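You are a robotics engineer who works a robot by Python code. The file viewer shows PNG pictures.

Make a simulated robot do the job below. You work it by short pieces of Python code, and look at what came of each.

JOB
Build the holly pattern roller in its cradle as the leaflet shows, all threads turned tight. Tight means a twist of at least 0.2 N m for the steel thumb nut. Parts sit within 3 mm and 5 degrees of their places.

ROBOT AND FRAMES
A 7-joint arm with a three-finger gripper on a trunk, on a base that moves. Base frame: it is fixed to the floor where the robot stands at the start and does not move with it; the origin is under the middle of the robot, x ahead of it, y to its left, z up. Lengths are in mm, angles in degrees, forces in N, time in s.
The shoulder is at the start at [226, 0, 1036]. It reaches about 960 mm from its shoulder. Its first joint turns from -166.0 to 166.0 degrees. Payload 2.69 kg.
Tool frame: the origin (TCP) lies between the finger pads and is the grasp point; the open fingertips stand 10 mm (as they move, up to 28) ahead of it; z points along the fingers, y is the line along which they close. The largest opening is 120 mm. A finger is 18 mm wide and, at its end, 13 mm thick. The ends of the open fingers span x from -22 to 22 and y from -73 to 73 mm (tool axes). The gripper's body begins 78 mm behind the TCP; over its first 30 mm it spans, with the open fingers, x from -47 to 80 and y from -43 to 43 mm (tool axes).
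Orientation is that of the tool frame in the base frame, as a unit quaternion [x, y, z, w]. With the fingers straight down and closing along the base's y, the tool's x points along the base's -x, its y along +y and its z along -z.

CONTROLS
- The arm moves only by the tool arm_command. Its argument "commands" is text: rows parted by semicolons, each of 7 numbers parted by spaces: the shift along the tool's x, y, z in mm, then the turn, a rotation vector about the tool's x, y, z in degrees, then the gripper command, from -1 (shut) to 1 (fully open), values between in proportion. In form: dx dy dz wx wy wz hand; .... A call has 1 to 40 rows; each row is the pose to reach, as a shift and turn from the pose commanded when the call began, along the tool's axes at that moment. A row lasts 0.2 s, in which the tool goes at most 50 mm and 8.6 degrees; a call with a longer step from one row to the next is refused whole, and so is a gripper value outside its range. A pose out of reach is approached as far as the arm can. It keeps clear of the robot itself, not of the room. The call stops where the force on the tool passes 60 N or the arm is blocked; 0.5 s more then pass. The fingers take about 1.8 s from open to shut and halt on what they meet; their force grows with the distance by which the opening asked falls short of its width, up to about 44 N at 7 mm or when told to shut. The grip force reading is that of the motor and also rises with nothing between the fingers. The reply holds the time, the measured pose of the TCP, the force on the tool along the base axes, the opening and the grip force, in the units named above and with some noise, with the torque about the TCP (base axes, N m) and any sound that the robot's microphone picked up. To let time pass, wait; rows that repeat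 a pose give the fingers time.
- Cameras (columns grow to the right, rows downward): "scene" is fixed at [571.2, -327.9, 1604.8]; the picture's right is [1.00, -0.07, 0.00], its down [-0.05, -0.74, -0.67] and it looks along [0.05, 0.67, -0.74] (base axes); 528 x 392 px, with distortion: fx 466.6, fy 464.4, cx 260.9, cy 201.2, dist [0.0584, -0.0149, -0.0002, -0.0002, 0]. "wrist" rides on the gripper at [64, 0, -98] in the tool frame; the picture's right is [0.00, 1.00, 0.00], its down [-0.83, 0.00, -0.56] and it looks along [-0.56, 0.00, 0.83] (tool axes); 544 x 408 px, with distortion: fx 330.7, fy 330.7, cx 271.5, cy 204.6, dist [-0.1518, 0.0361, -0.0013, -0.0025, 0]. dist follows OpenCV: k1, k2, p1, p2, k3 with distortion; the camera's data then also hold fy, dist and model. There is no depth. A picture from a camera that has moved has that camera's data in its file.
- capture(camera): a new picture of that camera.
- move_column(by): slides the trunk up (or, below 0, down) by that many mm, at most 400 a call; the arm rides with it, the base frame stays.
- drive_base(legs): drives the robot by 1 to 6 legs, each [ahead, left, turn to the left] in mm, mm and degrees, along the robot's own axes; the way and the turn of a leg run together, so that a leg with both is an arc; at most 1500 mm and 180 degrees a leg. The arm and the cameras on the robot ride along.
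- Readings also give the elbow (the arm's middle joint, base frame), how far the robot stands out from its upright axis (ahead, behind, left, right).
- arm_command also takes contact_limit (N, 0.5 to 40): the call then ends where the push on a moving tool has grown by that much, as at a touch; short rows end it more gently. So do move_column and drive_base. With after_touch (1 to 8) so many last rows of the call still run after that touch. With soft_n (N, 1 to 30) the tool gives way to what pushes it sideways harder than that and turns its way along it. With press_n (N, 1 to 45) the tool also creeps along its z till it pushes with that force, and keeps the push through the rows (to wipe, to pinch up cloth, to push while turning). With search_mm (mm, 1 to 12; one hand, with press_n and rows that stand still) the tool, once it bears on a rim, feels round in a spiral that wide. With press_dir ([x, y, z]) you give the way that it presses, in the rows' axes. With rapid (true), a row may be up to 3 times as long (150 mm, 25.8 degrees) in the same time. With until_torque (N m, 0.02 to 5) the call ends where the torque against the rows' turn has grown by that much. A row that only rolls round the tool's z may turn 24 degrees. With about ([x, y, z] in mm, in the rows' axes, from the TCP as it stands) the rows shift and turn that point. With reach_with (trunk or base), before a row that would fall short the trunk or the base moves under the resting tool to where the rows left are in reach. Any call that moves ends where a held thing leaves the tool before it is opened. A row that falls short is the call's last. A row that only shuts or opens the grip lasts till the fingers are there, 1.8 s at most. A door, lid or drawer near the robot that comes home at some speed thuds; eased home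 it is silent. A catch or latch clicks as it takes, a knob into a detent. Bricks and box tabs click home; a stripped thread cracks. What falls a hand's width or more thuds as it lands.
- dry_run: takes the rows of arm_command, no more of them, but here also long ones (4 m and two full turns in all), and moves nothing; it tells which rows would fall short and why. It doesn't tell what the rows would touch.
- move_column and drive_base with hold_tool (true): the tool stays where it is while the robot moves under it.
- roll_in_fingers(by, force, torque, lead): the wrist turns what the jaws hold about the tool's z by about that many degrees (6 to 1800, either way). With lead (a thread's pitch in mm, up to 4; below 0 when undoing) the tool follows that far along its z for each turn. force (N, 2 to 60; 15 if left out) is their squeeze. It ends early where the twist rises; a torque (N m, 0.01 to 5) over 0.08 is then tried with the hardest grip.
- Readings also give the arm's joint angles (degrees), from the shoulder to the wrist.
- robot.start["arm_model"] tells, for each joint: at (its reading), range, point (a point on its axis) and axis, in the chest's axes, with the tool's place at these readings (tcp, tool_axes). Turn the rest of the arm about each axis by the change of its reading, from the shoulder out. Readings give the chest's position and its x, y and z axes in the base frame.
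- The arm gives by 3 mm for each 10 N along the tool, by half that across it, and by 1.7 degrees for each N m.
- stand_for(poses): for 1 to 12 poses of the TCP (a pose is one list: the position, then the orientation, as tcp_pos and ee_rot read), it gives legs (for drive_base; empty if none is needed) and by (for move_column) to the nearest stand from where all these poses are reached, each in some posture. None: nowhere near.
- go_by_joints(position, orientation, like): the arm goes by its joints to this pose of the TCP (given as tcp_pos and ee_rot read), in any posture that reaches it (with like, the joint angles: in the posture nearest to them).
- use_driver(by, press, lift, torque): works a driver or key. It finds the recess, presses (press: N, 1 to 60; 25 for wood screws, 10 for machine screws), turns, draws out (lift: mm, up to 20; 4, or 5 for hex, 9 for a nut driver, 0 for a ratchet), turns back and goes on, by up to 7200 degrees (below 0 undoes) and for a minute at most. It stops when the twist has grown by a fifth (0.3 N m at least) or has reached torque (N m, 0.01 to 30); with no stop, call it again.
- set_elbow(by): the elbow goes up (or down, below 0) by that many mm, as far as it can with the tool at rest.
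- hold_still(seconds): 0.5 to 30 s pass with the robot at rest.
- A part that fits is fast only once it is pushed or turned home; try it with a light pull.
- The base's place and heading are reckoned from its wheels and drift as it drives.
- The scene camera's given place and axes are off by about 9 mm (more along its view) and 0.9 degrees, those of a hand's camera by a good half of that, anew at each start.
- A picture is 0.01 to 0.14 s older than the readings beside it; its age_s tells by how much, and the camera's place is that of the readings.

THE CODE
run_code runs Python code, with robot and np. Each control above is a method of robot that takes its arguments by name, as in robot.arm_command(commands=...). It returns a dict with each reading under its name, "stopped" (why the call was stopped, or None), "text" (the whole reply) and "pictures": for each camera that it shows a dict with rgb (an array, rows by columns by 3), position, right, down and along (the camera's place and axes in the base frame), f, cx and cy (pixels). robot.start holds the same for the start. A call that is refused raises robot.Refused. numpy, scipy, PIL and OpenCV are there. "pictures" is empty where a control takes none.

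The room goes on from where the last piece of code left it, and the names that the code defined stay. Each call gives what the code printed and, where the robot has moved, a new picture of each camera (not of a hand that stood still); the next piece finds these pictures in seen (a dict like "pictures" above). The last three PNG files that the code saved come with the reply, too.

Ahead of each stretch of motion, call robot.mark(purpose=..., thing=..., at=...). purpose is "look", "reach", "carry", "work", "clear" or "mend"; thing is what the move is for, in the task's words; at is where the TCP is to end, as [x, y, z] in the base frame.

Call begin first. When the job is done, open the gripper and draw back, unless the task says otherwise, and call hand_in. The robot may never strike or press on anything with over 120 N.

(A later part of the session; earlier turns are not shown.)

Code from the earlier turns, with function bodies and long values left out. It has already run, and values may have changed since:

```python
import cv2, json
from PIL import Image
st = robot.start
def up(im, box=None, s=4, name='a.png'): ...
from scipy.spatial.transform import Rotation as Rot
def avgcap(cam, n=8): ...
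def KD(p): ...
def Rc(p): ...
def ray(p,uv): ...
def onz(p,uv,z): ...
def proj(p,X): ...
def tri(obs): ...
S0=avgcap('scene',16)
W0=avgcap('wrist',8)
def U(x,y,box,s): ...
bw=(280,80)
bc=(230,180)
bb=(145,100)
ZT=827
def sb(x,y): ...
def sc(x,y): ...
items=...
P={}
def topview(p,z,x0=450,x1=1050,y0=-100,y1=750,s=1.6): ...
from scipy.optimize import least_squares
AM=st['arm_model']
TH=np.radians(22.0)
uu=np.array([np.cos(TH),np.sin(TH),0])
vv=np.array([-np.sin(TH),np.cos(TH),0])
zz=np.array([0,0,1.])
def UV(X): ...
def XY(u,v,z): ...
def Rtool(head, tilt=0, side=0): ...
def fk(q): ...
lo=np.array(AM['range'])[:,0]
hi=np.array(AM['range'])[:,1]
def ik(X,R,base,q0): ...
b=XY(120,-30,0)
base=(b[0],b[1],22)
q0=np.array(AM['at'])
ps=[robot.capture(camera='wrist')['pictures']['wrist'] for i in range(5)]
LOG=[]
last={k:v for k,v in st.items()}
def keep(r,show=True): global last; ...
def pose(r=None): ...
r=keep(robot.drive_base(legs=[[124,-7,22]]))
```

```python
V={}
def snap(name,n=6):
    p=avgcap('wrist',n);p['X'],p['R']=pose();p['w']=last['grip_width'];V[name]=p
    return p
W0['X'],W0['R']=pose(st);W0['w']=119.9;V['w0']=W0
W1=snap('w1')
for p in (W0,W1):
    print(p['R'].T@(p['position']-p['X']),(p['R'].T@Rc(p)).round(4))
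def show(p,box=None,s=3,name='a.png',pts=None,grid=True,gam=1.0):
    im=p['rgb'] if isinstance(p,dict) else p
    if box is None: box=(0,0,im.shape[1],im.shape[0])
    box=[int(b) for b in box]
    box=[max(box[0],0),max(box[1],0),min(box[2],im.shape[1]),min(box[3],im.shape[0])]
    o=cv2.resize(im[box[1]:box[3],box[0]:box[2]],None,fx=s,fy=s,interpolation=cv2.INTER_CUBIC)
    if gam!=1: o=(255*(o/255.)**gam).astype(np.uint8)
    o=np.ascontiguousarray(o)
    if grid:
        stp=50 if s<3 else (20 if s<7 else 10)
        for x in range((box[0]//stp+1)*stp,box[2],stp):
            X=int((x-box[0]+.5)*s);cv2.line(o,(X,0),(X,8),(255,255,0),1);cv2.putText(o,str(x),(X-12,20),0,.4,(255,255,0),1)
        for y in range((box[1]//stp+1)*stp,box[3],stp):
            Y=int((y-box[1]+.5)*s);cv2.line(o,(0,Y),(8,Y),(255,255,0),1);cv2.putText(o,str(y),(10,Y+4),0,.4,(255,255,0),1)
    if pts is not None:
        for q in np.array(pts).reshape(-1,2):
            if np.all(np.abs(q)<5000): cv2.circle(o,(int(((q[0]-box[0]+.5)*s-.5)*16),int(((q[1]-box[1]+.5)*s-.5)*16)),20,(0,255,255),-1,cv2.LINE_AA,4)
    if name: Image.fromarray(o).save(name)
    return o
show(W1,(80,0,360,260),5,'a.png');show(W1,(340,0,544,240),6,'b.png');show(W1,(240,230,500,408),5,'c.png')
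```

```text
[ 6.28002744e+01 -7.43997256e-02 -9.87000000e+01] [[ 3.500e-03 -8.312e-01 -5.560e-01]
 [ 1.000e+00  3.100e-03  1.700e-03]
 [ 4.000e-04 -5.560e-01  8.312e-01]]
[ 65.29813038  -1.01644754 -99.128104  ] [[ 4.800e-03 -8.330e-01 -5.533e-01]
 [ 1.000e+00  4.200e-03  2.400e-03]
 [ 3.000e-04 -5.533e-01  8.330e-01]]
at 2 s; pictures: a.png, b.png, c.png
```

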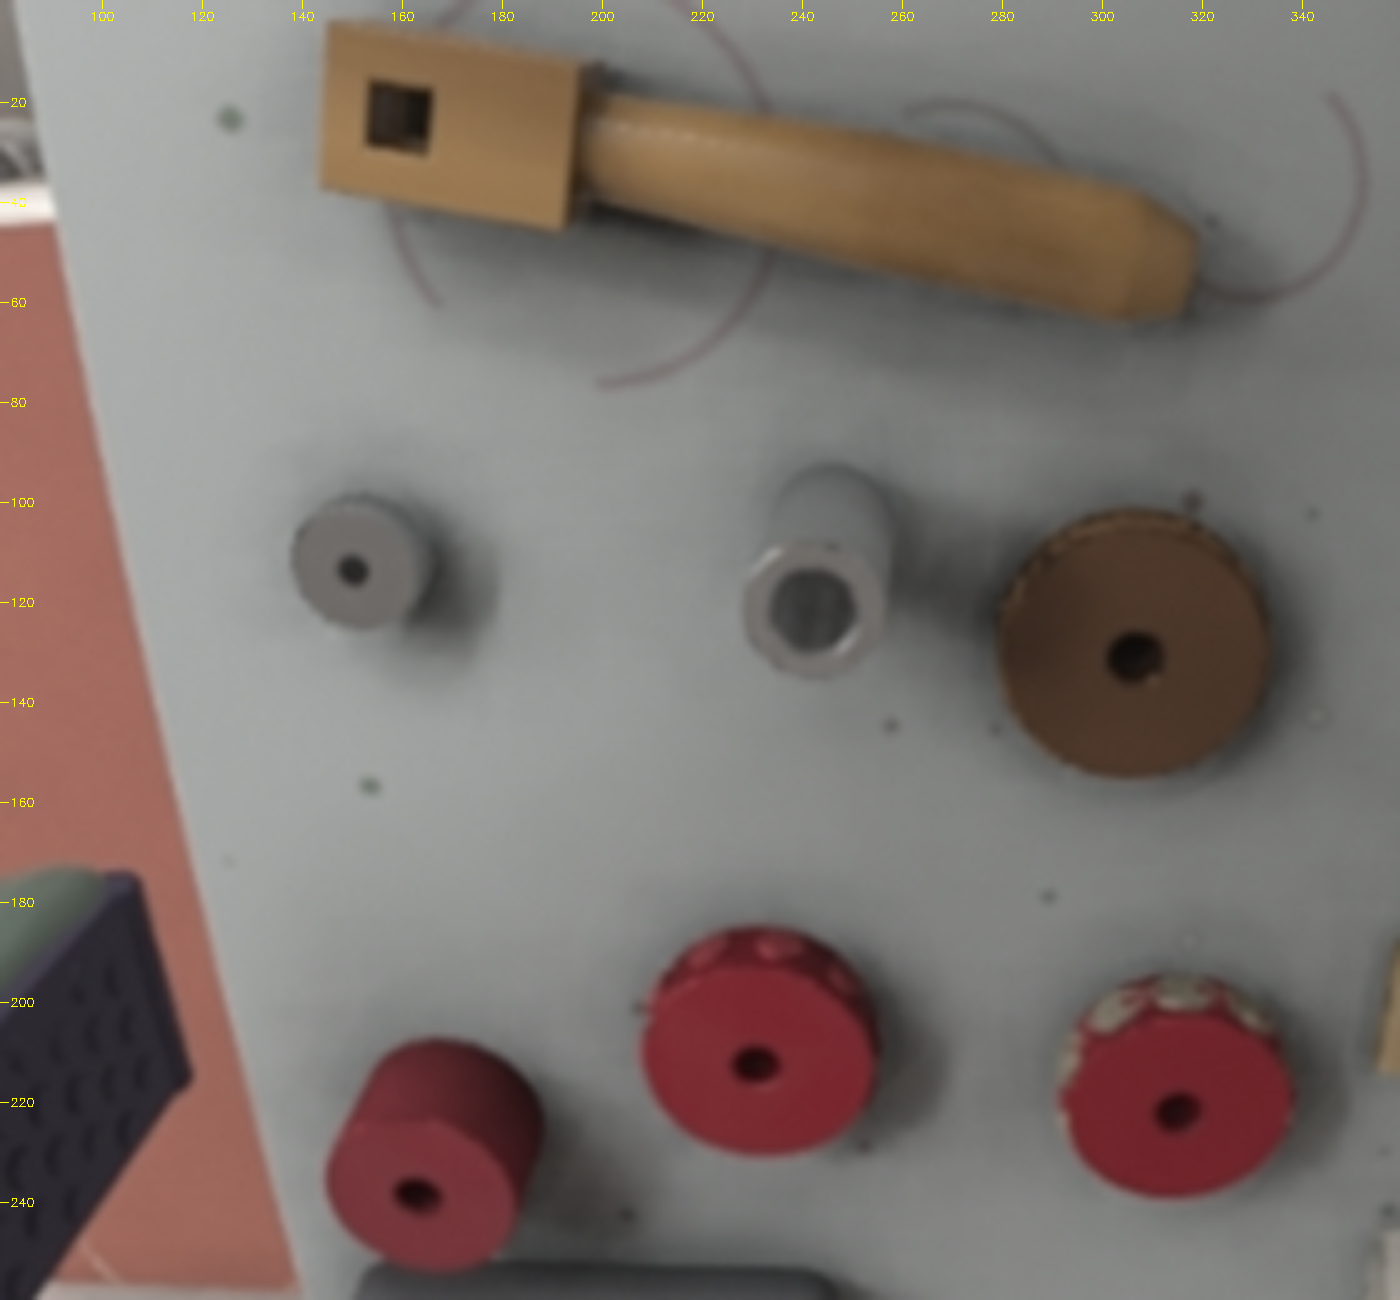

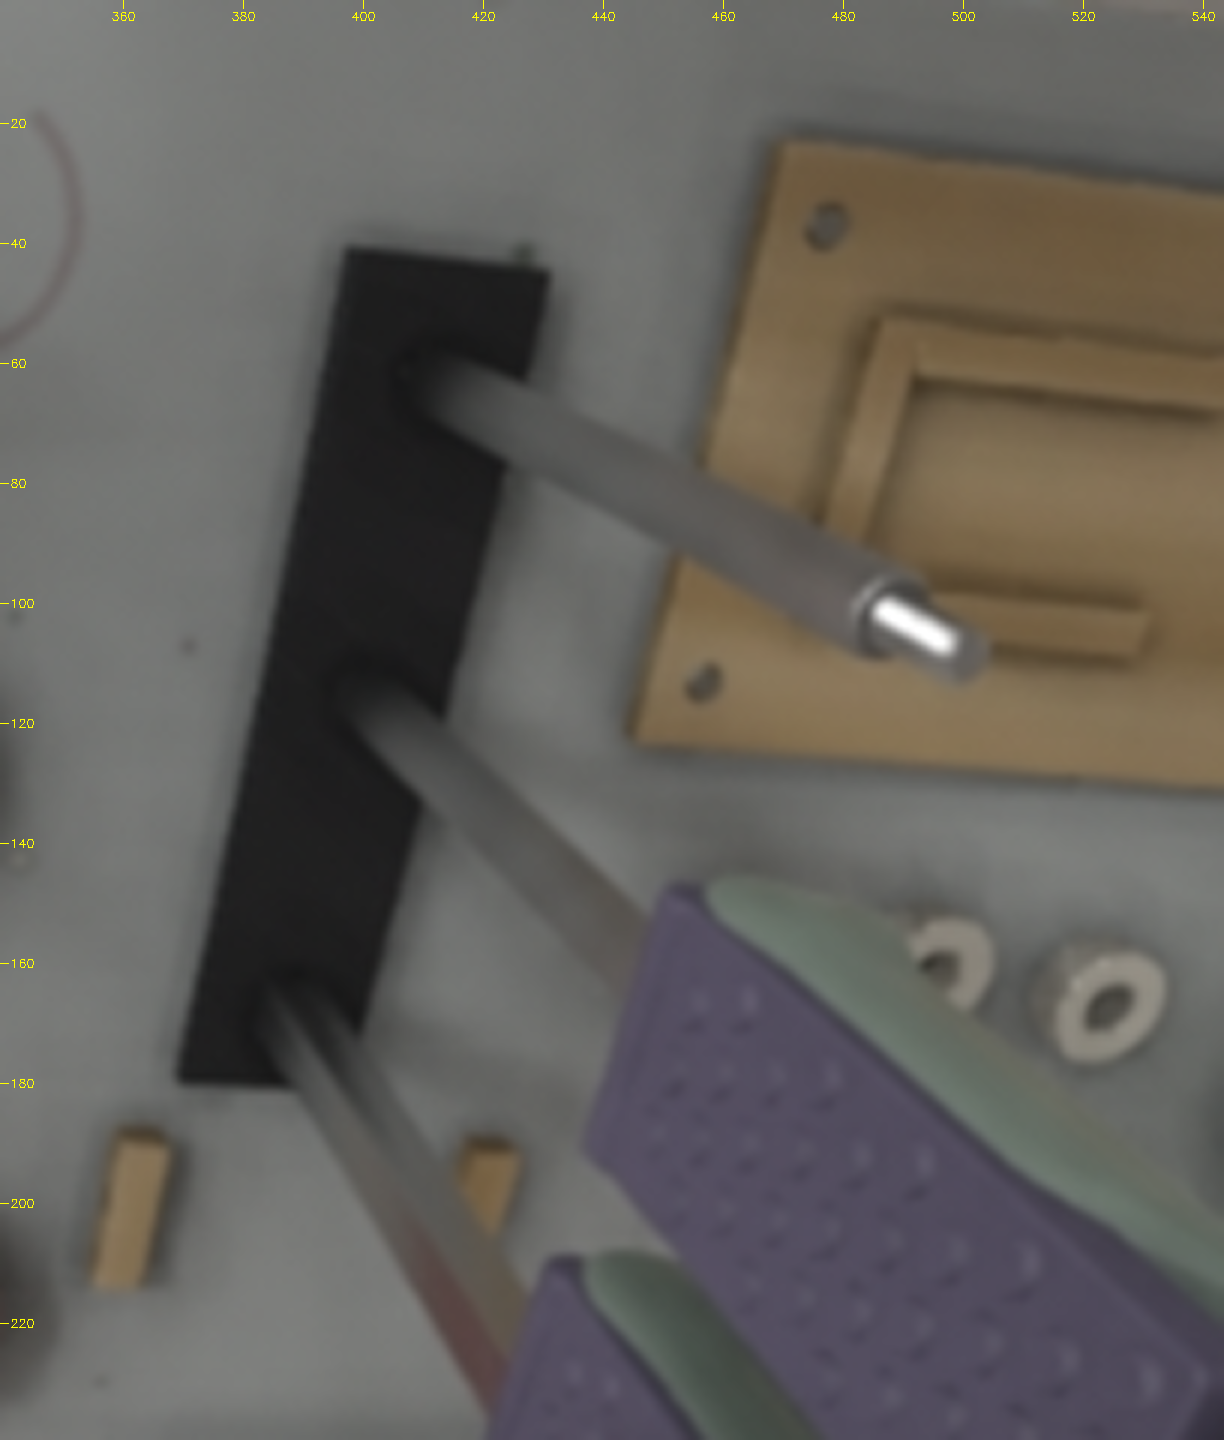

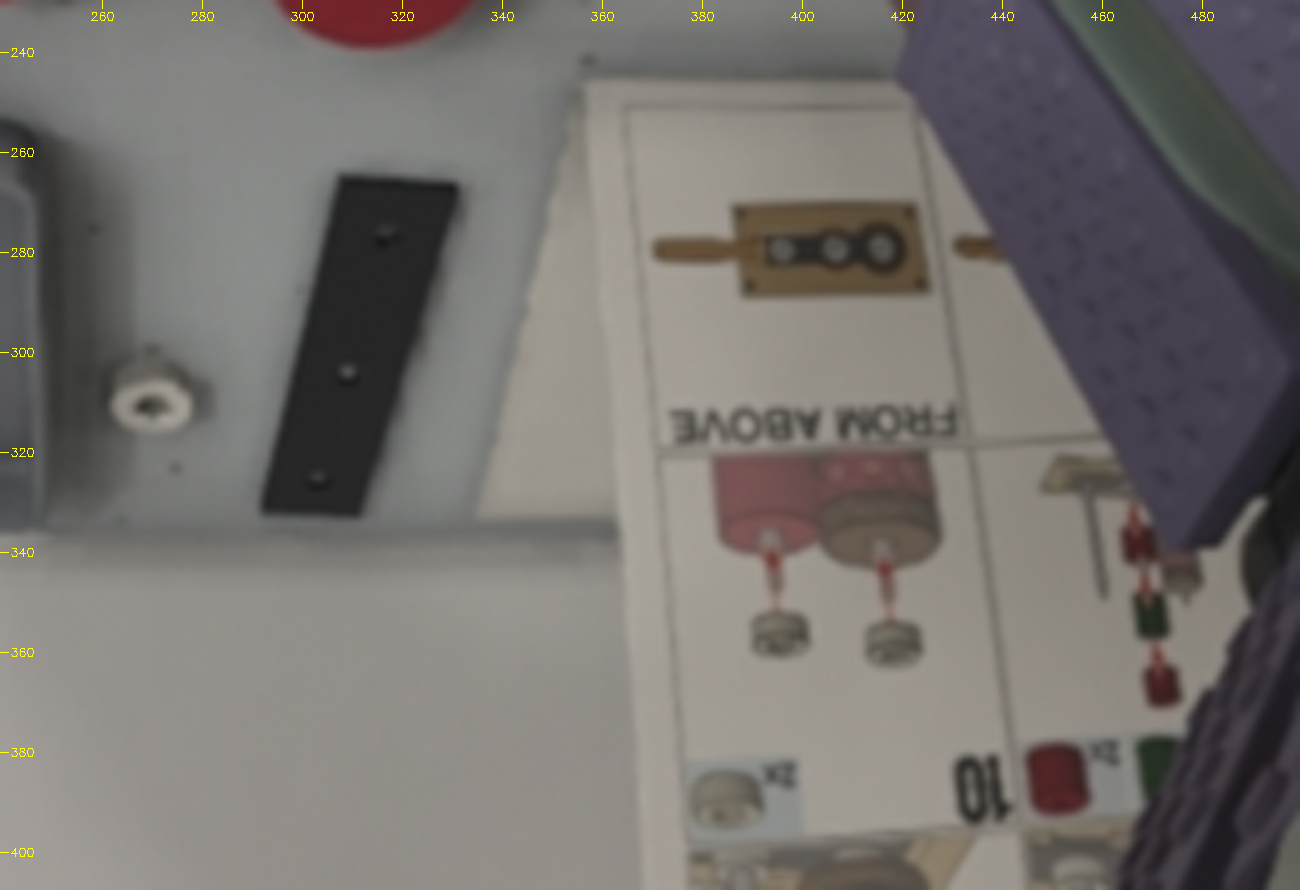

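```python
from scipy.spatial.transform import Slerp
from scipy.ndimage import gaussian_filter1d
G=[1.0]
def gw(w): return float(np.clip(w/60-1,-1,1))
def plan(wps,v=40,w=7.5,blend=25,start=None,acc=14):
    """wps: list of (X,R). returns list of poses, one per row"""
    X0,R0=start or pose()
    Xs=[X0]+[np.array(a[0],float) for a in wps];Rs=[R0]+[a[1] for a in wps]
    L=[0]
    for i in range(len(wps)):
        L.append(L[-1]+max(np.linalg.norm(Xs[i+1]-Xs[i]),Rot.from_matrix(Rs[i].T@Rs[i+1]).magnitude()*57.3*v/w,1e-3))
    L=np.array(L);n=max(int(L[-1]*2),20);s=np.linspace(0,L[-1],n+1)
    Xd=np.stack([np.interp(s,L,np.array(Xs)[:,j]) for j in range(3)],1)
    Q=Rot.from_matrix(np.array(Rs)).as_quat()
    Qd=Slerp(L,Rot.from_matrix(np.array(Rs)))(np.clip(s,0,L[-1])).as_quat()
    for i in range(1,len(Qd)):
        if Qd[i]@Qd[i-1]<0: Qd[i]*=-1
    if len(wps)>1 and blend>0:
        sg=blend/2/(s[1]-s[0]);m=min(int(4*sg)+1,n)
        def sm(A):
            B=np.r_[2*A[0]-A[m:0:-1],A,2*A[-1]-A[-2:-m-2:-1]]
            return gaussian_filter1d(B,sg,axis=0,truncate=m/sg)[m:-m]
        Xd=sm(Xd);Qd=sm(Qd)
    N=1
    while True:
        k=np.arange(1,N+1);sp=np.minimum(np.minimum(k,N+1-k)*acc,v)
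        if sp.sum()>=L[-1]: break
        N+=1
    sk=np.cumsum(sp)/sp.sum()*L[-1]
    out=[]
    for a in sk:
        out.append((np.array([np.interp(a,s,Xd[:,j]) for j in range(3)]),Rot.from_quat([np.interp(a,s,Qd[:,j]) for j in range(4)]).as_matrix()))
    return out
def rows(ps,gs,start=None):
    X0,R0=start or pose()
    return '; '.join(' '.join('%.3f'%c for c in np.r_[R0.T@(X-X0),Rot.from_matrix(R0.T@R).as_rotvec(degrees=True),g]) for (X,R),g in zip(ps,gs))
def go(wps,width=None,gfrom=0,hold=0,v=40,w=7.5,blend=25,acc=14,dry=False,start=None,**kw):
    ps=plan(wps,v,w,blend,start,acc);ps+= [ps[-1]]*hold
    g1=G[0] if width is None else gw(width)
    gs=[G[0] if i<gfrom else g1 for i in range(len(ps))]
    c=rows(ps,gs,start)
    if dry: 
        r=robot.dry_run(commands=c);print(len(ps),r['text']);return ps
    assert len(ps)<=40,len(ps)
    r=robot.arm_command(commands=c,**kw);G[0]=g1
    return keep(r)
def T(p,uv): # ray in the tool frame
    return p['R'].T@(p['position']-p['X']),p['R'].T@ray(p,uv)
for nm,uv,y in [('n1',(452,147),60),('n2',(437,190),60),('f1',(431,211),60),('f2',(419,245),60),('fb',(476,339),60),('t1',(107,174),-60),('t2',(118,215),-60)]:
    o,d=T(W0,uv);print(nm,(o+d*(y-o[1])/d[1]).round(1))
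A=XY(632,-23,1050)
robot.mark(purpose='reach',thing='frame with three rods',at=A.tolist())
r=go([(A,Rtool(200.5))],width=36,hold=2)
W2=snap('w2');p=W2;print(p['R'].T@(p['position']-p['X']),(p['R'].T@Rc(p)).round(4))
show(W2,None,2.5,'a.png')
```

```text
n1 [21.1 60.  -1.8]
n2 [ 3.7 60.  -0.5]
f1 [-5.3 60.  -1. ]
f2 [-22.4  60.   -0.5]
fb [-18.5  60.  -47.5]
t1 [  7.  -60.    4.4]
t2 [-10.8 -60.    3.5]
t 3.5 stop None | uvz [ 631.   -22.8 1048.2] head 200.6 zuv [-0.005 -0.003 -1.   ] F [1.3, 0.3, -1.2] T [-0.01, 0.02, 0.04] w 36.2 0.0
   q [74.3, 115.4, -55.2, 127.9, -48.4, 98.5, -114.1] elbow [ 459. -330. 1209.] base [122.5, 14.5, 21.9] chest z 1037.4 {'mean force': [0.15, -0.26, -0.42], "joints allow a turn about the tool's z of": [0.0, -70.0]}
[  65.22827957   -1.49240332 -100.4934539 ] [[ 0.006  -0.8314 -0.5557]
 [ 1.      0.0044  0.0042]
 [-0.001  -0.5557  0.8314]]
at 4 s; pictures: scene, wrist, a.png
```

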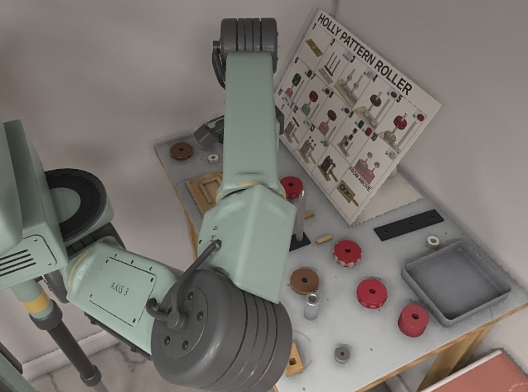

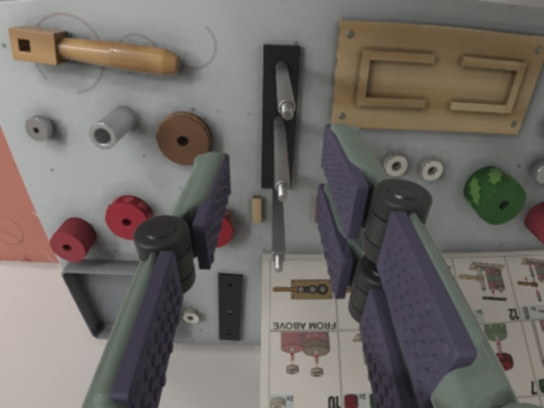

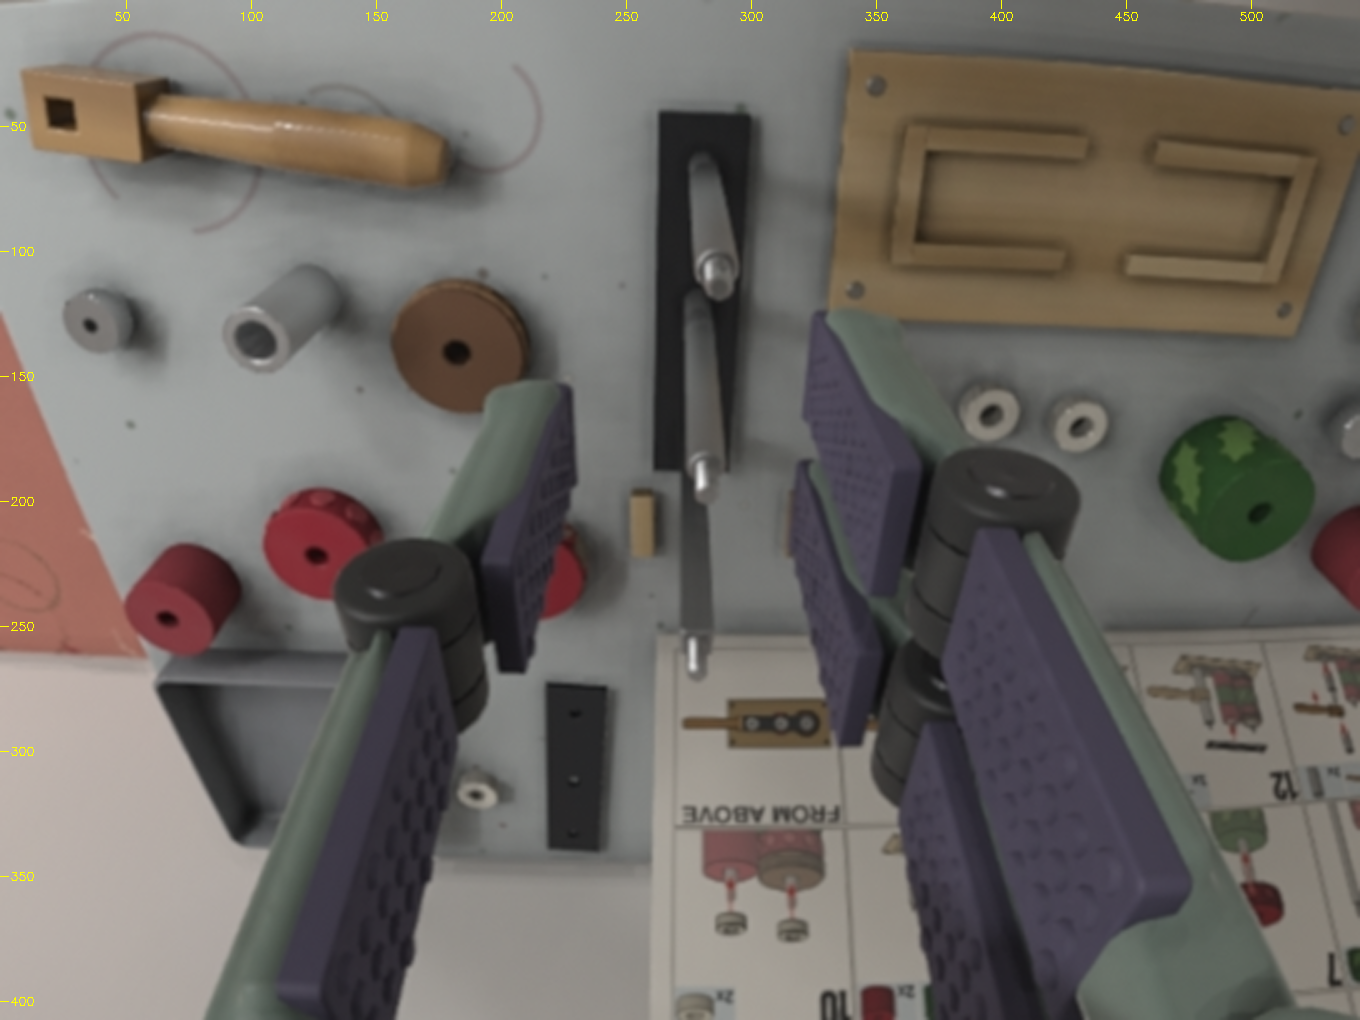

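```python
print(r['text'])
show(W2,(240,30,340,280),6,'a.png',gam=0.7);show(W2,(325,10,544,145),7,'b.png');show(W2,(0,0,260,270),5,'c.png')
```

```text
time: 3.5
tcp_pos: [593.6, 215.2, 1048.2]
ee_rot: [-0.179, 0.984, -0.002, -0.002]
wrist_force: [1.3, 0.3, -1.2]
mean force: [0.15, -0.26, -0.42]
ft_torque: [-0.01, 0.02, 0.04]
grip_width: 36.2
grasp_force: 0.0
joint angles: [74.3, 115.4, -55.2, 127.9, -48.4, 98.5, -114.1]
elbow: [549.0, -134.6, 1209.4]
joints allow a turn about the tool's z of: [0.0, -70.0]
trunk travel left (down, up): [-613.0, 0.0]
robot x, y, heading: [122.5, 14.5, 21.9]
stands out: [562.0, 306.0, 306.0, 366.0]
chest position: [238.4, 62.6, 1037.4]
chest axes: [[0.9288, 0.3707, 0.0], [-0.3707, 0.9288, 0.0001], [0.0, -0.0001, 1.0]]
at 4 s; pictures: a.png, b.png, c.png
```

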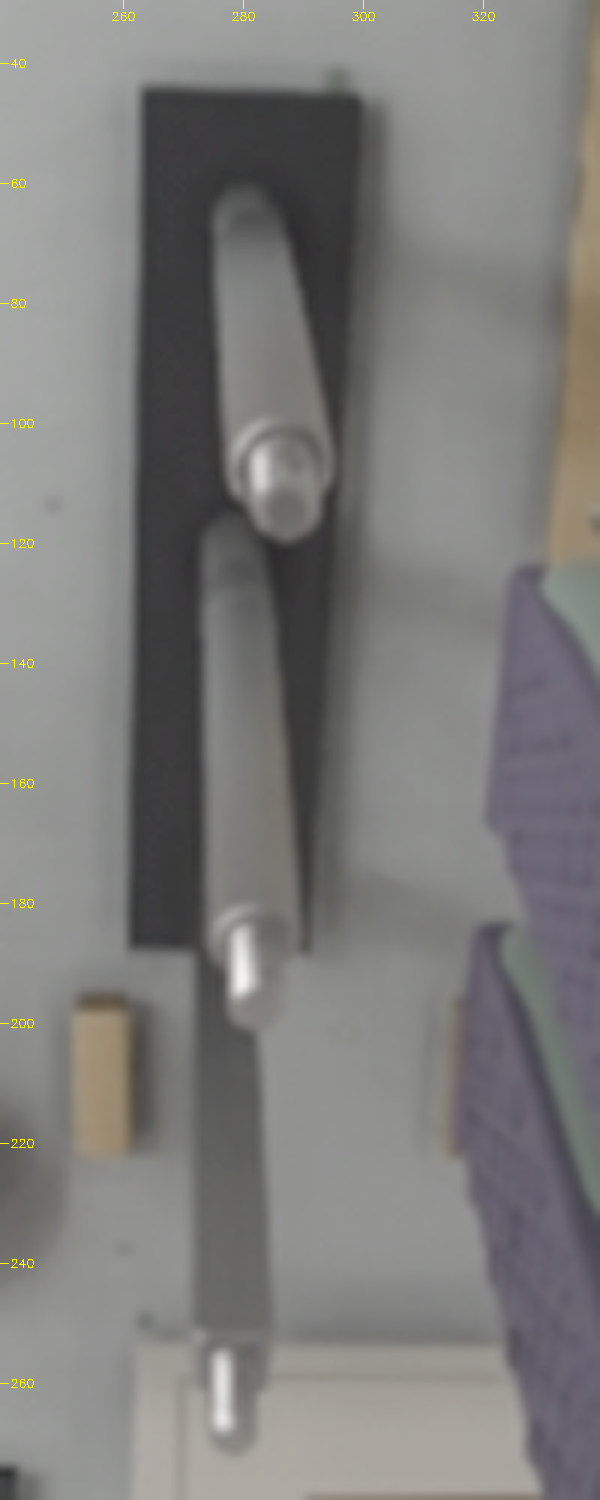

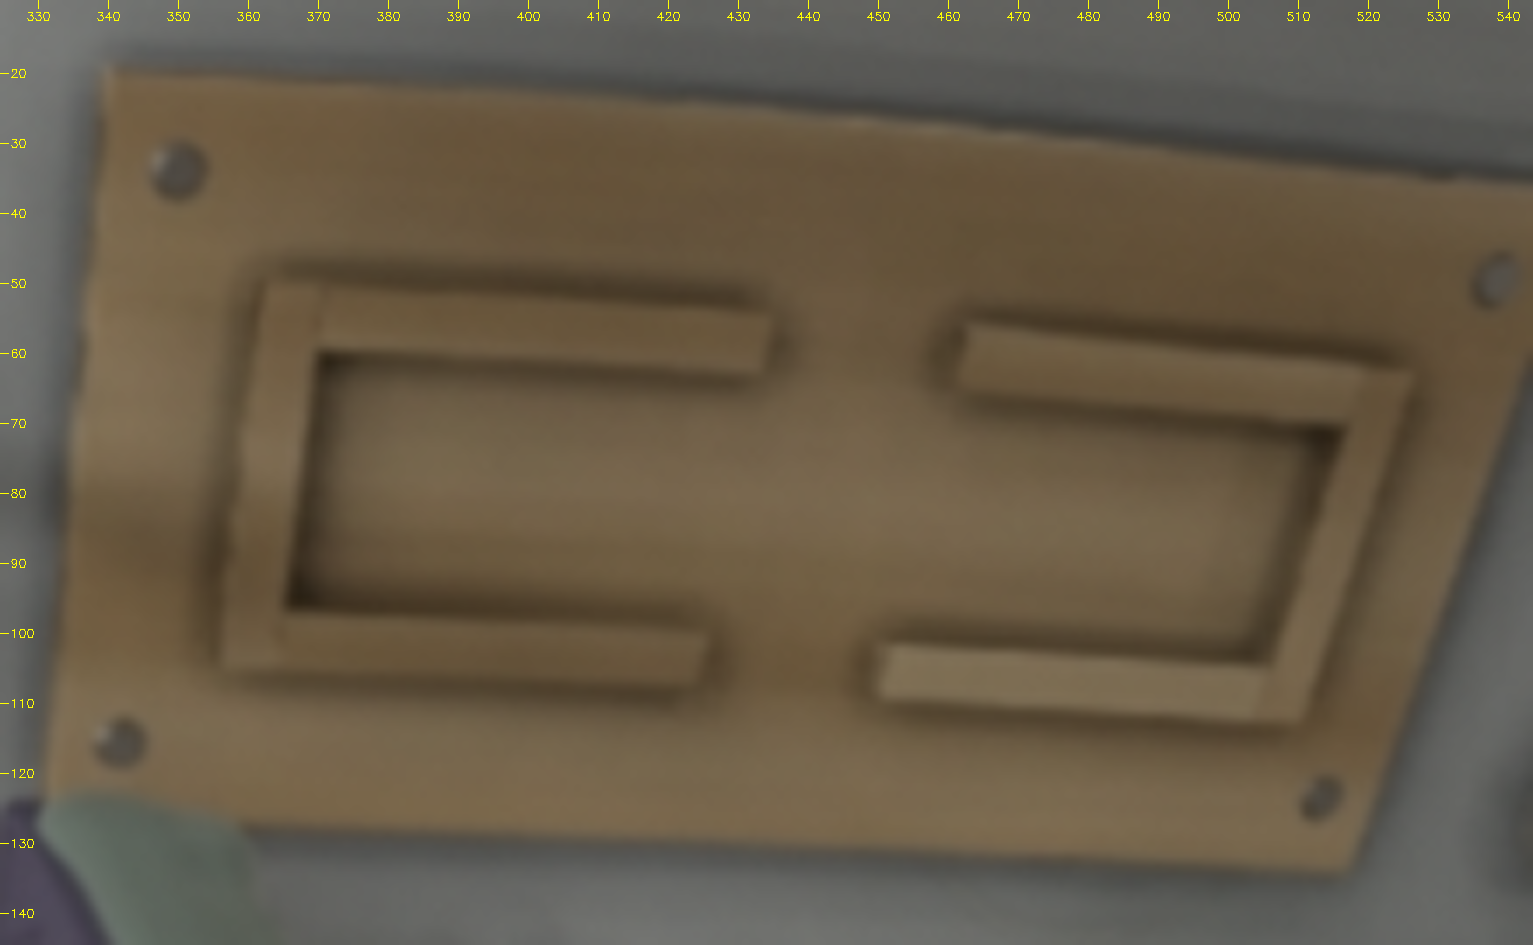

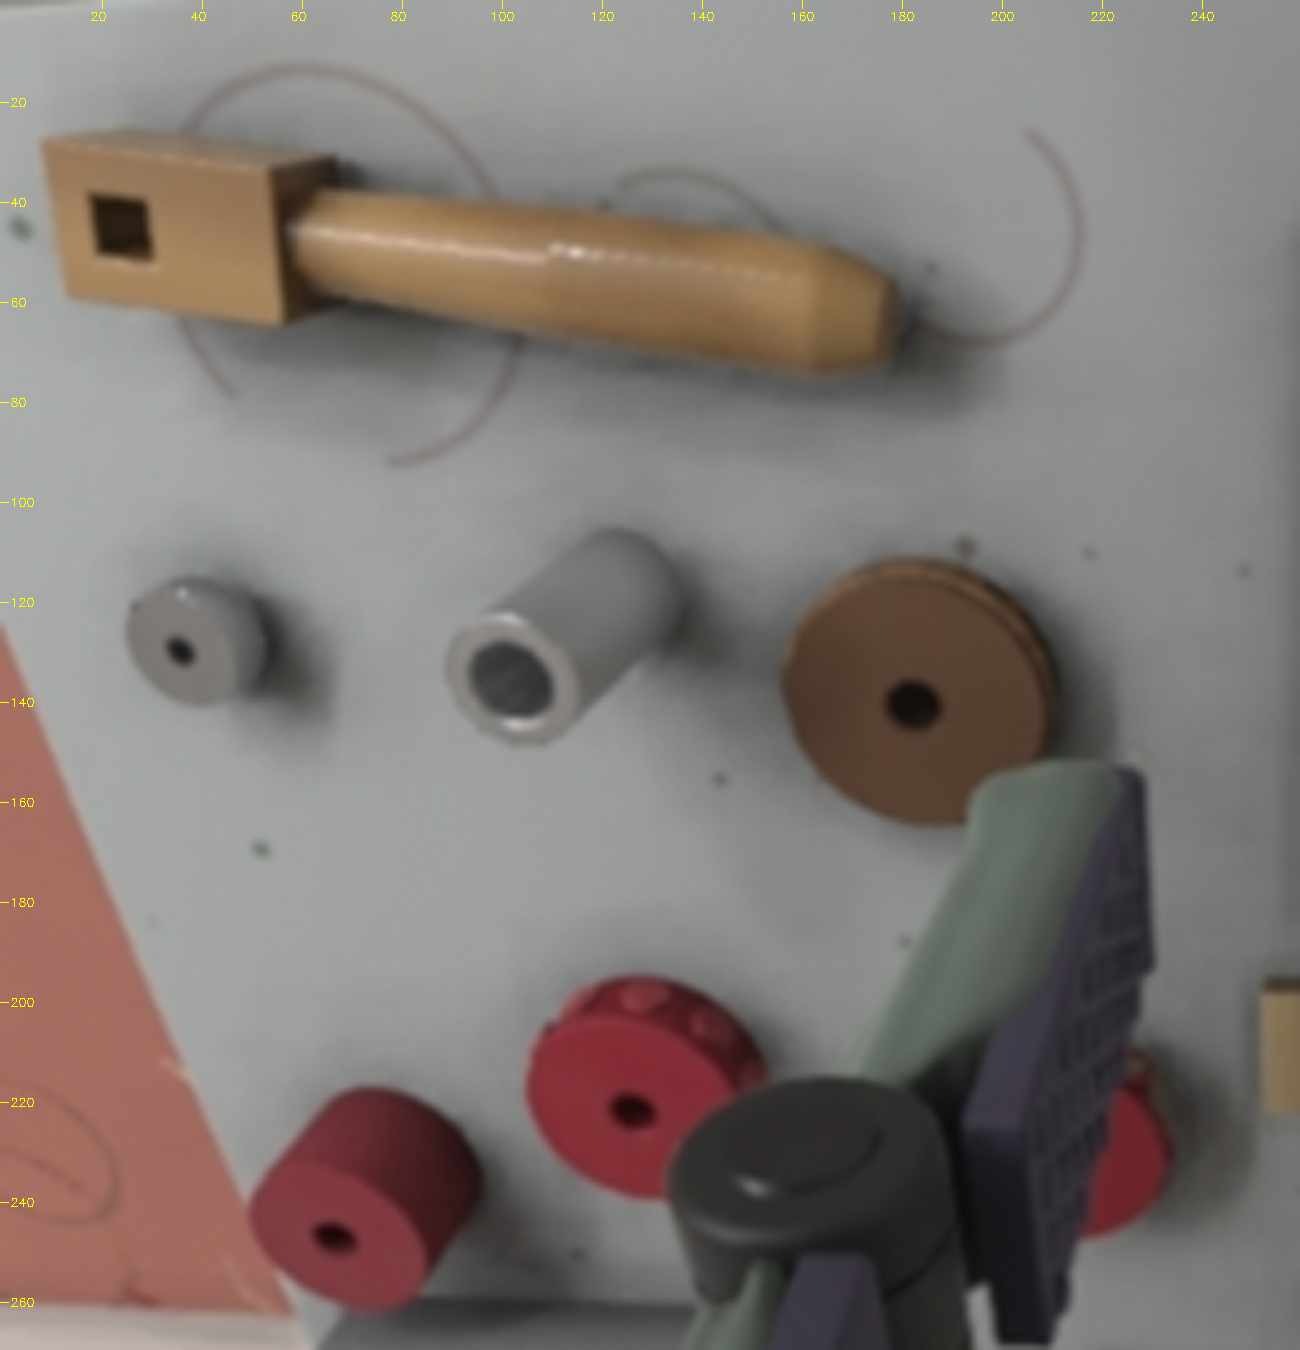

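```python
def gray(p):
    if 'g' not in p: p['g']=p['rgb'].astype(np.float32).mean(2)
    return p['g']
def blob(p,uv,r,sign=-1,it=4):
    g=gray(p);c=np.array(uv,float)
    for _ in range(it):
        R=int(r*1.6+3);x0,y0=int(round(c[0])),int(round(c[1]))
        ys,xs=np.mgrid[max(y0-R,0):min(y0+R+1,g.shape[0]),max(x0-R,0):min(x0+R+1,g.shape[1])]
        d=np.hypot(xs-c[0],ys-c[1]);a=g[ys,xs]
        ring=(d>r+0.5)&(d<r+2.5)
        A=np.c_[np.ones(ring.sum()),xs[ring]-c[0],ys[ring]-c[1]];co=np.linalg.lstsq(A,a[ring],rcond=None)[0]
        w=sign*(a-(co[0]+co[1]*(xs-c[0])+co[2]*(ys-c[1])))*(d<=r+0.5)
        m=np.percentile(w[d<=r*0.6+0.5],70)
        w=np.clip(w-0.25*m,0,0.5*m)
        if w.sum()<=0: return c,0
        c=np.array([(w*xs).sum(),(w*ys).sum()])/w.sum()
    return c,m
V['s0']=S0
OBS={}
def ob(view,name,uv,r=0,sg=0.3,sign=-1):
    c=np.array(uv,float)
    if r: 
        c,m=blob(V[view],uv,r,sign)
        if np.linalg.norm(c-uv)>1.6: print('moved',view,name,c-uv,m)
    OBS[(view,name)]=(c,sg)
for n,a,b,r_ in [('sp1',(125.5,23),(3.8,45),3.5),('sp2',(153.5,156.5),(51.7,169.3),3),('sp3',(318,99.5),(192.6,108.6),2.5),('sp4',(257.6,144.5),(143.4,155.2),2.5),('sp5',(289,178.6),(180.5,187.8),2.2),('sp6',(342,102),(217.4,110),2.2),('sp7',(370.7,107),(248.3,113.5),2.2),('sp8',(205,242.5),(115,250.2),2.2),('sp9',(357.3,241.8),(263.6,249.5),2),
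  ('nut3',(150,113.3),(35.5,129.7),4.5),('brown2',(306.4,130.8),(182.2,140.3),7.5),('redA',(230.6,212.2),(125.8,221.6),6.5),('redplain2',(163,238.4),(66.4,247),6),('sleeve2',(241.8,121.3),(101.8,135),10),('hhole',(159,22.8),(23.6,44.8),10),
  ('scr1',(477,37),(350,34),5),('scr2',(456.7,113),(341.6,115.6),4.5),('white2',(524.5,167),(432,170),0)]:
    ob('w1',n,a,r_,0.3 if r_ else 0.7);ob('w2',n,b,r_,0.3 if r_ else 0.7)
ob('w2','scr3',(538,49.5),4.5);ob('w2','scr4',(513.2,123.5),4)
ob('w1','redstar',(315,222),6)
for n,a,r_ in [('sp1',(221,459),3),('sp2',(337,765),2.5),('nut3',(346,679),3.5),('hhole',(372,460),7),('redA',(607,847),5),('redplain2',(416,983),4.5)]: ob('w0',n,U(*a,bw,4),r_)
for n,a,r_ in [('sp1',sc(296,835),2.2),('sp2',sc(566,678),2.2),('sp4',sc(391,478),1.8),('sp5',sc(424,387),1.8),('nut3',sc(448,695),3),('brown2',sc(298,399),4),('redA',sc(570,444),4),('redstar',sc(471,284),4),('redplain2',sc(741,544),4),('hhole',sc(248,727),6),
  ('scr1',sb(470,848),2.5),('scr2',sb(671,771),2.5),('scr3',sb(277,496),2.5),('scr4',sb(460,434),2.5),('white2',sb(685,517),0),('sleeve2',sc(329,470),0)]: ob('s0',n,a,r_,0.3 if r_ else 0.7)
# plate corners (top face)
def b2(x,y): return U(x,y,(240,30),6)
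def b1(x,y): return U(x,y,(340,0),6)
for n,a,b,c in [('fc1',b1(345,246),b2(141,89),sb(598,1010)),('fc2',b1(550,270),b2(362,96),sb(555,937)),('fc3',b1(177,1083),b2(129,949),sb(994,852))]:
    ob('w1',n,a,0,.5);ob('w2',n,b,0,.5)
ob('w1','tip1',b1(964,657),0,.5);ob('w2','tip1',b2(287,510),0,.5)
NOM_t=np.array([64,0,-98.]);
def campose(p,he,d):
    # given camera pose, corrected by the mount error (camera axes) and by a per-view error
    R=p['R0'];C=p['C0']
    if p.get('X') is not None:
        C=C+R@he[:3];R=R@Rot.from_rotvec(np.radians(he[3:6])).as_matrix()
    return C+d[:3],Rot.from_rotvec(np.radians(d[3:6])).as_matrix()@R
def pj(K,D,C,R,X):
    Xc=(X-C)@R;x=Xc[...,0]/Xc[...,2];y=Xc[...,1]/Xc[...,2];r2=x*x+y*y;k=1+D[0]*r2+D[1]*r2*r2
    return np.stack([K[0,0]*(x*k+2*D[2]*x*y+D[3]*(r2+2*x*x))+K[0,2],K[1,1]*(y*k+D[2]*(r2+2*y*y)+2*D[3]*x*y)+K[1,2]],-1)
def setpose(p,C,R):
    p['position']=C;p['right'],p['down'],p['along']=R.T
PT={};HE=np.zeros(6);DV={};ZTAB=[827.]
def BA(st_=0.5,sr=0.1,verbose=True,extra=None):
    global HE
    for p in V.values():
        if 'C0' not in p: p['C0']=np.array(p['position'],float);p['R0']=Rc(p)
    cnt={}
    for (v,n) in OBS: cnt.setdefault(n,[]).append(v)
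    names=[n for n in cnt if len(cnt[n])>1 or n.startswith('sp')]
    views=sorted({v for (v,n) in OBS if n in names})
    for n in names:
        if n not in PT: PT[n]=tri([(V[v],OBS[(v,n)][0]) for v in cnt[n]])[0] if len(cnt[n])>1 else onz(V[cnt[n][0]],OBS[(cnt[n][0],n)][0],ZTAB[0])
    ni={n:i for i,n in enumerate(names)}
    byv={v:[n for n in names if (v,n) in OBS] for v in views}
    dat={v:(np.array([ni[n] for n in byv[v]]),np.array([OBS[(v,n)][0] for n in byv[v]]),np.array([OBS[(v,n)][1] for n in byv[v]]),KD(V[v])) for v in views}
    sp=[ni[n] for n in names if n.startswith('sp')]
    x0=np.r_[HE,ZTAB[0],np.concatenate([DV.get(v,np.zeros(6)) for v in views]),np.concatenate([PT[n] for n in names])]
    nv=len(views)
    def f(x,det=False):
        he=x[:6];dv=x[7:7+6*nv].reshape(-1,6);X=x[7+6*nv:].reshape(-1,3);res=[he/[4,4,4,.5,.5,.5],(X[sp,2]-x[6])/0.1];out={}
        for i,v in enumerate(views):
            C,R=campose(V[v],he,dv[i]);ii,uv,sg,(K,D)=dat[v]
            e=pj(K,D,C,R,X[ii])-uv;out[v]=e;z=(e/sg[:,None]).ravel();res.append(z/(1+(z/3)**2)**.25)
            res.append(dv[i]/([10,10,10,1,1,1] if v[0]=='s' else [5,5,1,.15,.15,.5] if v=='w0' else [st_]*3+[sr]*3))
        if extra: res.append(extra(he,{n:X[ni[n]] for n in names}))
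        return out if det else np.concatenate(res)
    s=least_squares(f,x0);x=s.x;HE=x[:6];ZTAB[0]=x[6]
    for i,v in enumerate(views): DV[v]=x[7+6*i:13+6*i]
    for v in V: setpose(V[v],*campose(V[v],HE,DV.get(v,np.zeros(6))))
    for n in names: PT[n]=x[7+6*nv+3*ni[n]:10+6*nv+3*ni[n]]
    out=f(x,True);sd=np.sqrt(np.diag(np.linalg.pinv(s.jac.T@s.jac)))
    print('HE',HE.round(2),'sd',sd[:7].round(2),'ZT',round(x[6],2),'cost',round(s.cost,1),len(s.fun)-len(x))
    if verbose:
        for v in views: print(v,DV[v].round(2),'rms %.2f'%np.sqrt((out[v]**2).mean()),[(n,e.round(1).tolist()) for n,e in zip(byv[v],out[v]) if np.abs(e).max()>0.9])
np.set_printoptions(suppress=True,linewidth=200)
BA()
for n in PT: print(n,UV(PT[n]).round(1))
```

```text
HE [-1.53  1.64 -0.42  0.47  0.42 -0.65] sd [3.6  3.68 3.72 0.21 0.2  0.25 4.58] ZT 827.04 cost 7.4 71
s0 [-5.74  2.42 -7.55  0.43  0.15 -0.78] rms 0.19 [('sleeve2', [-0.1, 0.9])]
w0 [-3.79 -2.71  0.04 -0.01 -0.01 -0.31] rms 0.06 []
w1 [-0.11 -0.06 -0.09 -0.03  0.03  0.03] rms 0.07 []
w2 [ 0.16  0.08  0.1   0.03 -0.    0.02] rms 0.06 []
sp1 [ 591.2 -286.1  827. ]
sp2 [ 728.4 -280.3  827. ]
sp3 [ 663.5 -103.4  827. ]
sp4 [ 713.6 -164.3  827. ]
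sp5 [ 754.7 -129.   827. ]
sp6 [665.5 -78.8 827. ]
sp7 [669.5 -48.1 827. ]
sp8 [ 850.4 -234.2  827. ]
sp9 [847.3 -35.5 827. ]
nut3 [ 674.  -269.6  843.2]
brown2 [ 691.9 -114.7  840.5]
redA [ 788.4 -195.3  846.6]
redplain2 [ 817.2 -275.   860.9]
sleeve2 [ 668.6 -175.3  882.1]
hhole [ 590.8 -246.8  850.5]
scr1 [593.6  46.4 831.6]
scr2 [669.8  45.4 831.8]
white2 [728.2 153.1 834.1]
scr3 [595.3 235.1 832.5]
scr4 [676.2 247.2 818.9]
redstar [800.1 -97.9 847.1]
fc1 [603.6 -32.2 827.3]
fc2 [604.3   1.2 830.3]
fc3 [753.6 -37.  829.3]
tip1 [622.2 -16.  978.6]
at 4 s; pictures: none, as the robot has not moved
```

```python
from scipy.ndimage import map_coordinates
def lab(p):
    if 'f3' not in p: p['f3']=p['rgb'].astype(np.float32)
    return p['f3']
def PJ(p,X):
    K,D=KD(p);return pj(K,D,np.array(p['position']),np.array([p['right'],p['down'],p['along']]).T,X)
def findedge(p,uv,nn,rng,pol=0,ch=None):
    s=np.arange(-rng-1,rng+1.01,0.25);im=lab(p)
    q=uv[:,None,:]+s[None,:,None]*nn[:,None,:]
    pr=np.stack([map_coordinates(im[...,c],[q[...,1],q[...,0]],order=3,mode='nearest') for c in range(3)],-1)
    d=gaussian_filter1d(pr,2,axis=1,order=1)*4
    if ch is not None: m=d@np.array(ch,float);m=m*pol if pol else np.abs(m)
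    else: m=d.mean(2)*pol if pol else np.linalg.norm(d,axis=2)/1.73
    m=m[:,4:-4];s=s[4:-4];i=m.argmax(1);ok=(i>0)&(i<len(s)-1);i=np.clip(i,1,len(s)-2);k=np.arange(len(i))
    a,b,c=m[k,i-1],m[k,i],m[k,i+1];off=s[i]+0.25*np.clip(0.5*(a-c)/(a-2*b+c-1e-9),-1,1)
    ok&=(uv[:,0]>2)&(uv[:,1]>2)&(uv[:,0]<im.shape[1]-3)&(uv[:,1]<im.shape[0]-3)
    return uv+off[:,None]*nn,ok,b
def edgefit(model,x0,rngs=(4,2.5,1.5),prior=None,minstr=2.,verbose=True):
    """model(x)-> list of (view, pts Nx3, outward dirs Nx3, tangents Nx3, polarity[,ch])"""
    x=np.array(x0,float)
    for rng in rngs:
        M=[]
        for e in model(x):
            p,X,O,Tn,pol=e[:5];uv=PJ(p,X);t=PJ(p,X+0.1*Tn)-uv;t/=np.linalg.norm(t,axis=1)[:,None];nn=np.c_[-t[:,1],t[:,0]]
            nn*=np.sign(((PJ(p,X+0.1*O)-uv)*nn).sum(1))[:,None]
            q,ok,b=findedge(p,uv,nn,rng,pol,e[5] if len(e)>5 else None);M.append((q,nn,ok&(b>minstr)))
        def f(x):
            r=[((PJ(e[0],e[1])-q)*nn).sum(1)[ok] for e,(q,nn,ok) in zip(model(x),M)]
            if prior is not None: r.append(0.3*np.array(prior(x)))
            return np.concatenate(r)
        s=least_squares(f,x,loss='cauchy',f_scale=0.35);x=s.x
    if verbose:
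        sd=np.sqrt(np.diag(np.linalg.pinv(s.jac.T@s.jac)))*0.3
        print('fit',x.round(2),'sd',sd.round(2),'med|r| %.2f'%np.median(np.abs(s.fun)),'n',len(s.fun),'/',sum(len(m[0]) for m in M))
    return x
def seg(p,A,B,O,pol=0,n=20,a=0.06,b=0.94,ch=None):
    t=np.linspace(a,b,n)[:,None];d=(B-A)/np.linalg.norm(B-A)
    return (p,A+t*(B-A),np.tile(O,(n,1)),np.tile(d,(n,1)),pol,ch)
def dirs(a): a=np.radians(a);return np.array([np.cos(a),np.sin(a),0]),np.array([-np.sin(a),np.cos(a),0])
def mpts(model,x,p): return np.concatenate([PJ(p,e[1]) for e in model(x) if e[0] is p])
def frame_model(x):
    c=XY(x[0],x[1],ZTAB[0]);a,b=dirs(x[2]);L,Wd,h=x[3]/2,x[4]/2,x[5]*zz
    C=lambda i,j:c+i*L*a+j*Wd*b
    return [seg(W2,C(-1,-1),C(-1,1),-a,1,b=.7),seg(W2,C(-1,-1)+h,C(1,-1)+h,-b,1),seg(W2,C(-1,1)+h,C(1,1)+h,b,1,b=.8),seg(W2,C(1,-1)+h,C(1,1)+h,a,1,8,b=.3),
            seg(W1,C(-1,-1),C(-1,1),-a,1,b=.7),seg(W1,C(-1,-1),C(1,-1),-b,1),seg(W1,C(-1,1)+h,C(1,1)+h,b,1,8,a=.18,b=.45),seg(W1,C(-1,1)+h,C(1,1)+h,b,1,8,a=.7,b=.88),seg(W1,C(1,-1)+h,C(1,1)+h,a,1,8,b=.45)]
FR=edgefit(frame_model,[679,-18,20.3,150,32,3])
def pocket_model(x):
    c=XY(x[0],x[1],x[5]);a,b=dirs(x[2]);L,Wd=x[3]/2,x[4]/2;t=x[6]
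    C=lambda i,j,e=0:c+i*(Wd+e)*a+j*(L+e)*b
    o=[]
    for i in(-1,1):
        o+=[seg(W2,C(i,-1),C(i,1),i*a,1,12,.02,.38),seg(W2,C(i,-1),C(i,1),i*a,1,12,.62,.98),seg(W2,C(-1,i),C(1,i),i*b,1,12,.1,.9)]
        o+=[seg(W2,C(i,-1,t),C(i,1,t),i*a,-1,12,.02,.38),seg(W2,C(i,-1,t),C(i,1,t),i*a,-1,12,.62,.98),seg(W2,C(-1,i,t),C(1,i,t),i*b,-1,12,.1,.9)]
    o+=[seg(W1,C(-1,-1),C(-1,1),-a,1,12,.02,.35),seg(W1,C(1,-1),C(1,1),a,1,8,.14,.38),seg(W1,C(-1,-1),C(1,-1),-b,1,8,.1,.65),seg(W1,C(-1,-1,t),C(-1,1,t),-a,-1,12,.02,.35),seg(W1,C(1,-1,t),C(1,1,t),a,-1,8,.2,.38)]
    return o
PK=edgefit(pocket_model,[632.5,140,21.5,153,34,836,7],rngs=(3,2,1.5),minstr=1)
show(W2,(240,10,544,200),5,'a.png',pts=np.r_[mpts(frame_model,FR,W2),mpts(pocket_model,PK,W2)])
show(W1,(350,10,544,200),5,'b.png',pts=np.r_[mpts(frame_model,FR,W1),mpts(pocket_model,PK,W1)])
for n in ('scr1','scr2','scr3','scr4'): print(n,UV(onz(W2,OBS[('w2',n)][0],831.7)).round(2))
for uv in [b2(287,510),b2(256,1003),b2(233,1432)]: print(UV(onz(W2,uv,978.6)).round(1))
```

```text
fit [678.72 -17.83  20.03 149.81  33.65   3.38] sd [0.11 0.05 0.06 0.22 0.12 0.34] med|r| 0.08 n 132 / 132
fit [632.42 140.84  21.45 152.04  35.17 836.44   8.  ] sd [0.09 0.23 0.04 0.19 0.09 0.39 0.06] med|r| 0.11 n 191 / 192
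scr1 [593.62  46.37 831.7 ]
scr2 [669.8   45.37 831.7 ]
scr3 [595.43 235.71 831.7 ]
scr4 [671.93 236.69 831.7 ]
[622.2 -16.  978.6]
[673.5 -18.2 978.6]
[733.4 -20.  978.6]
at 4 s; pictures: a.png, b.png
```

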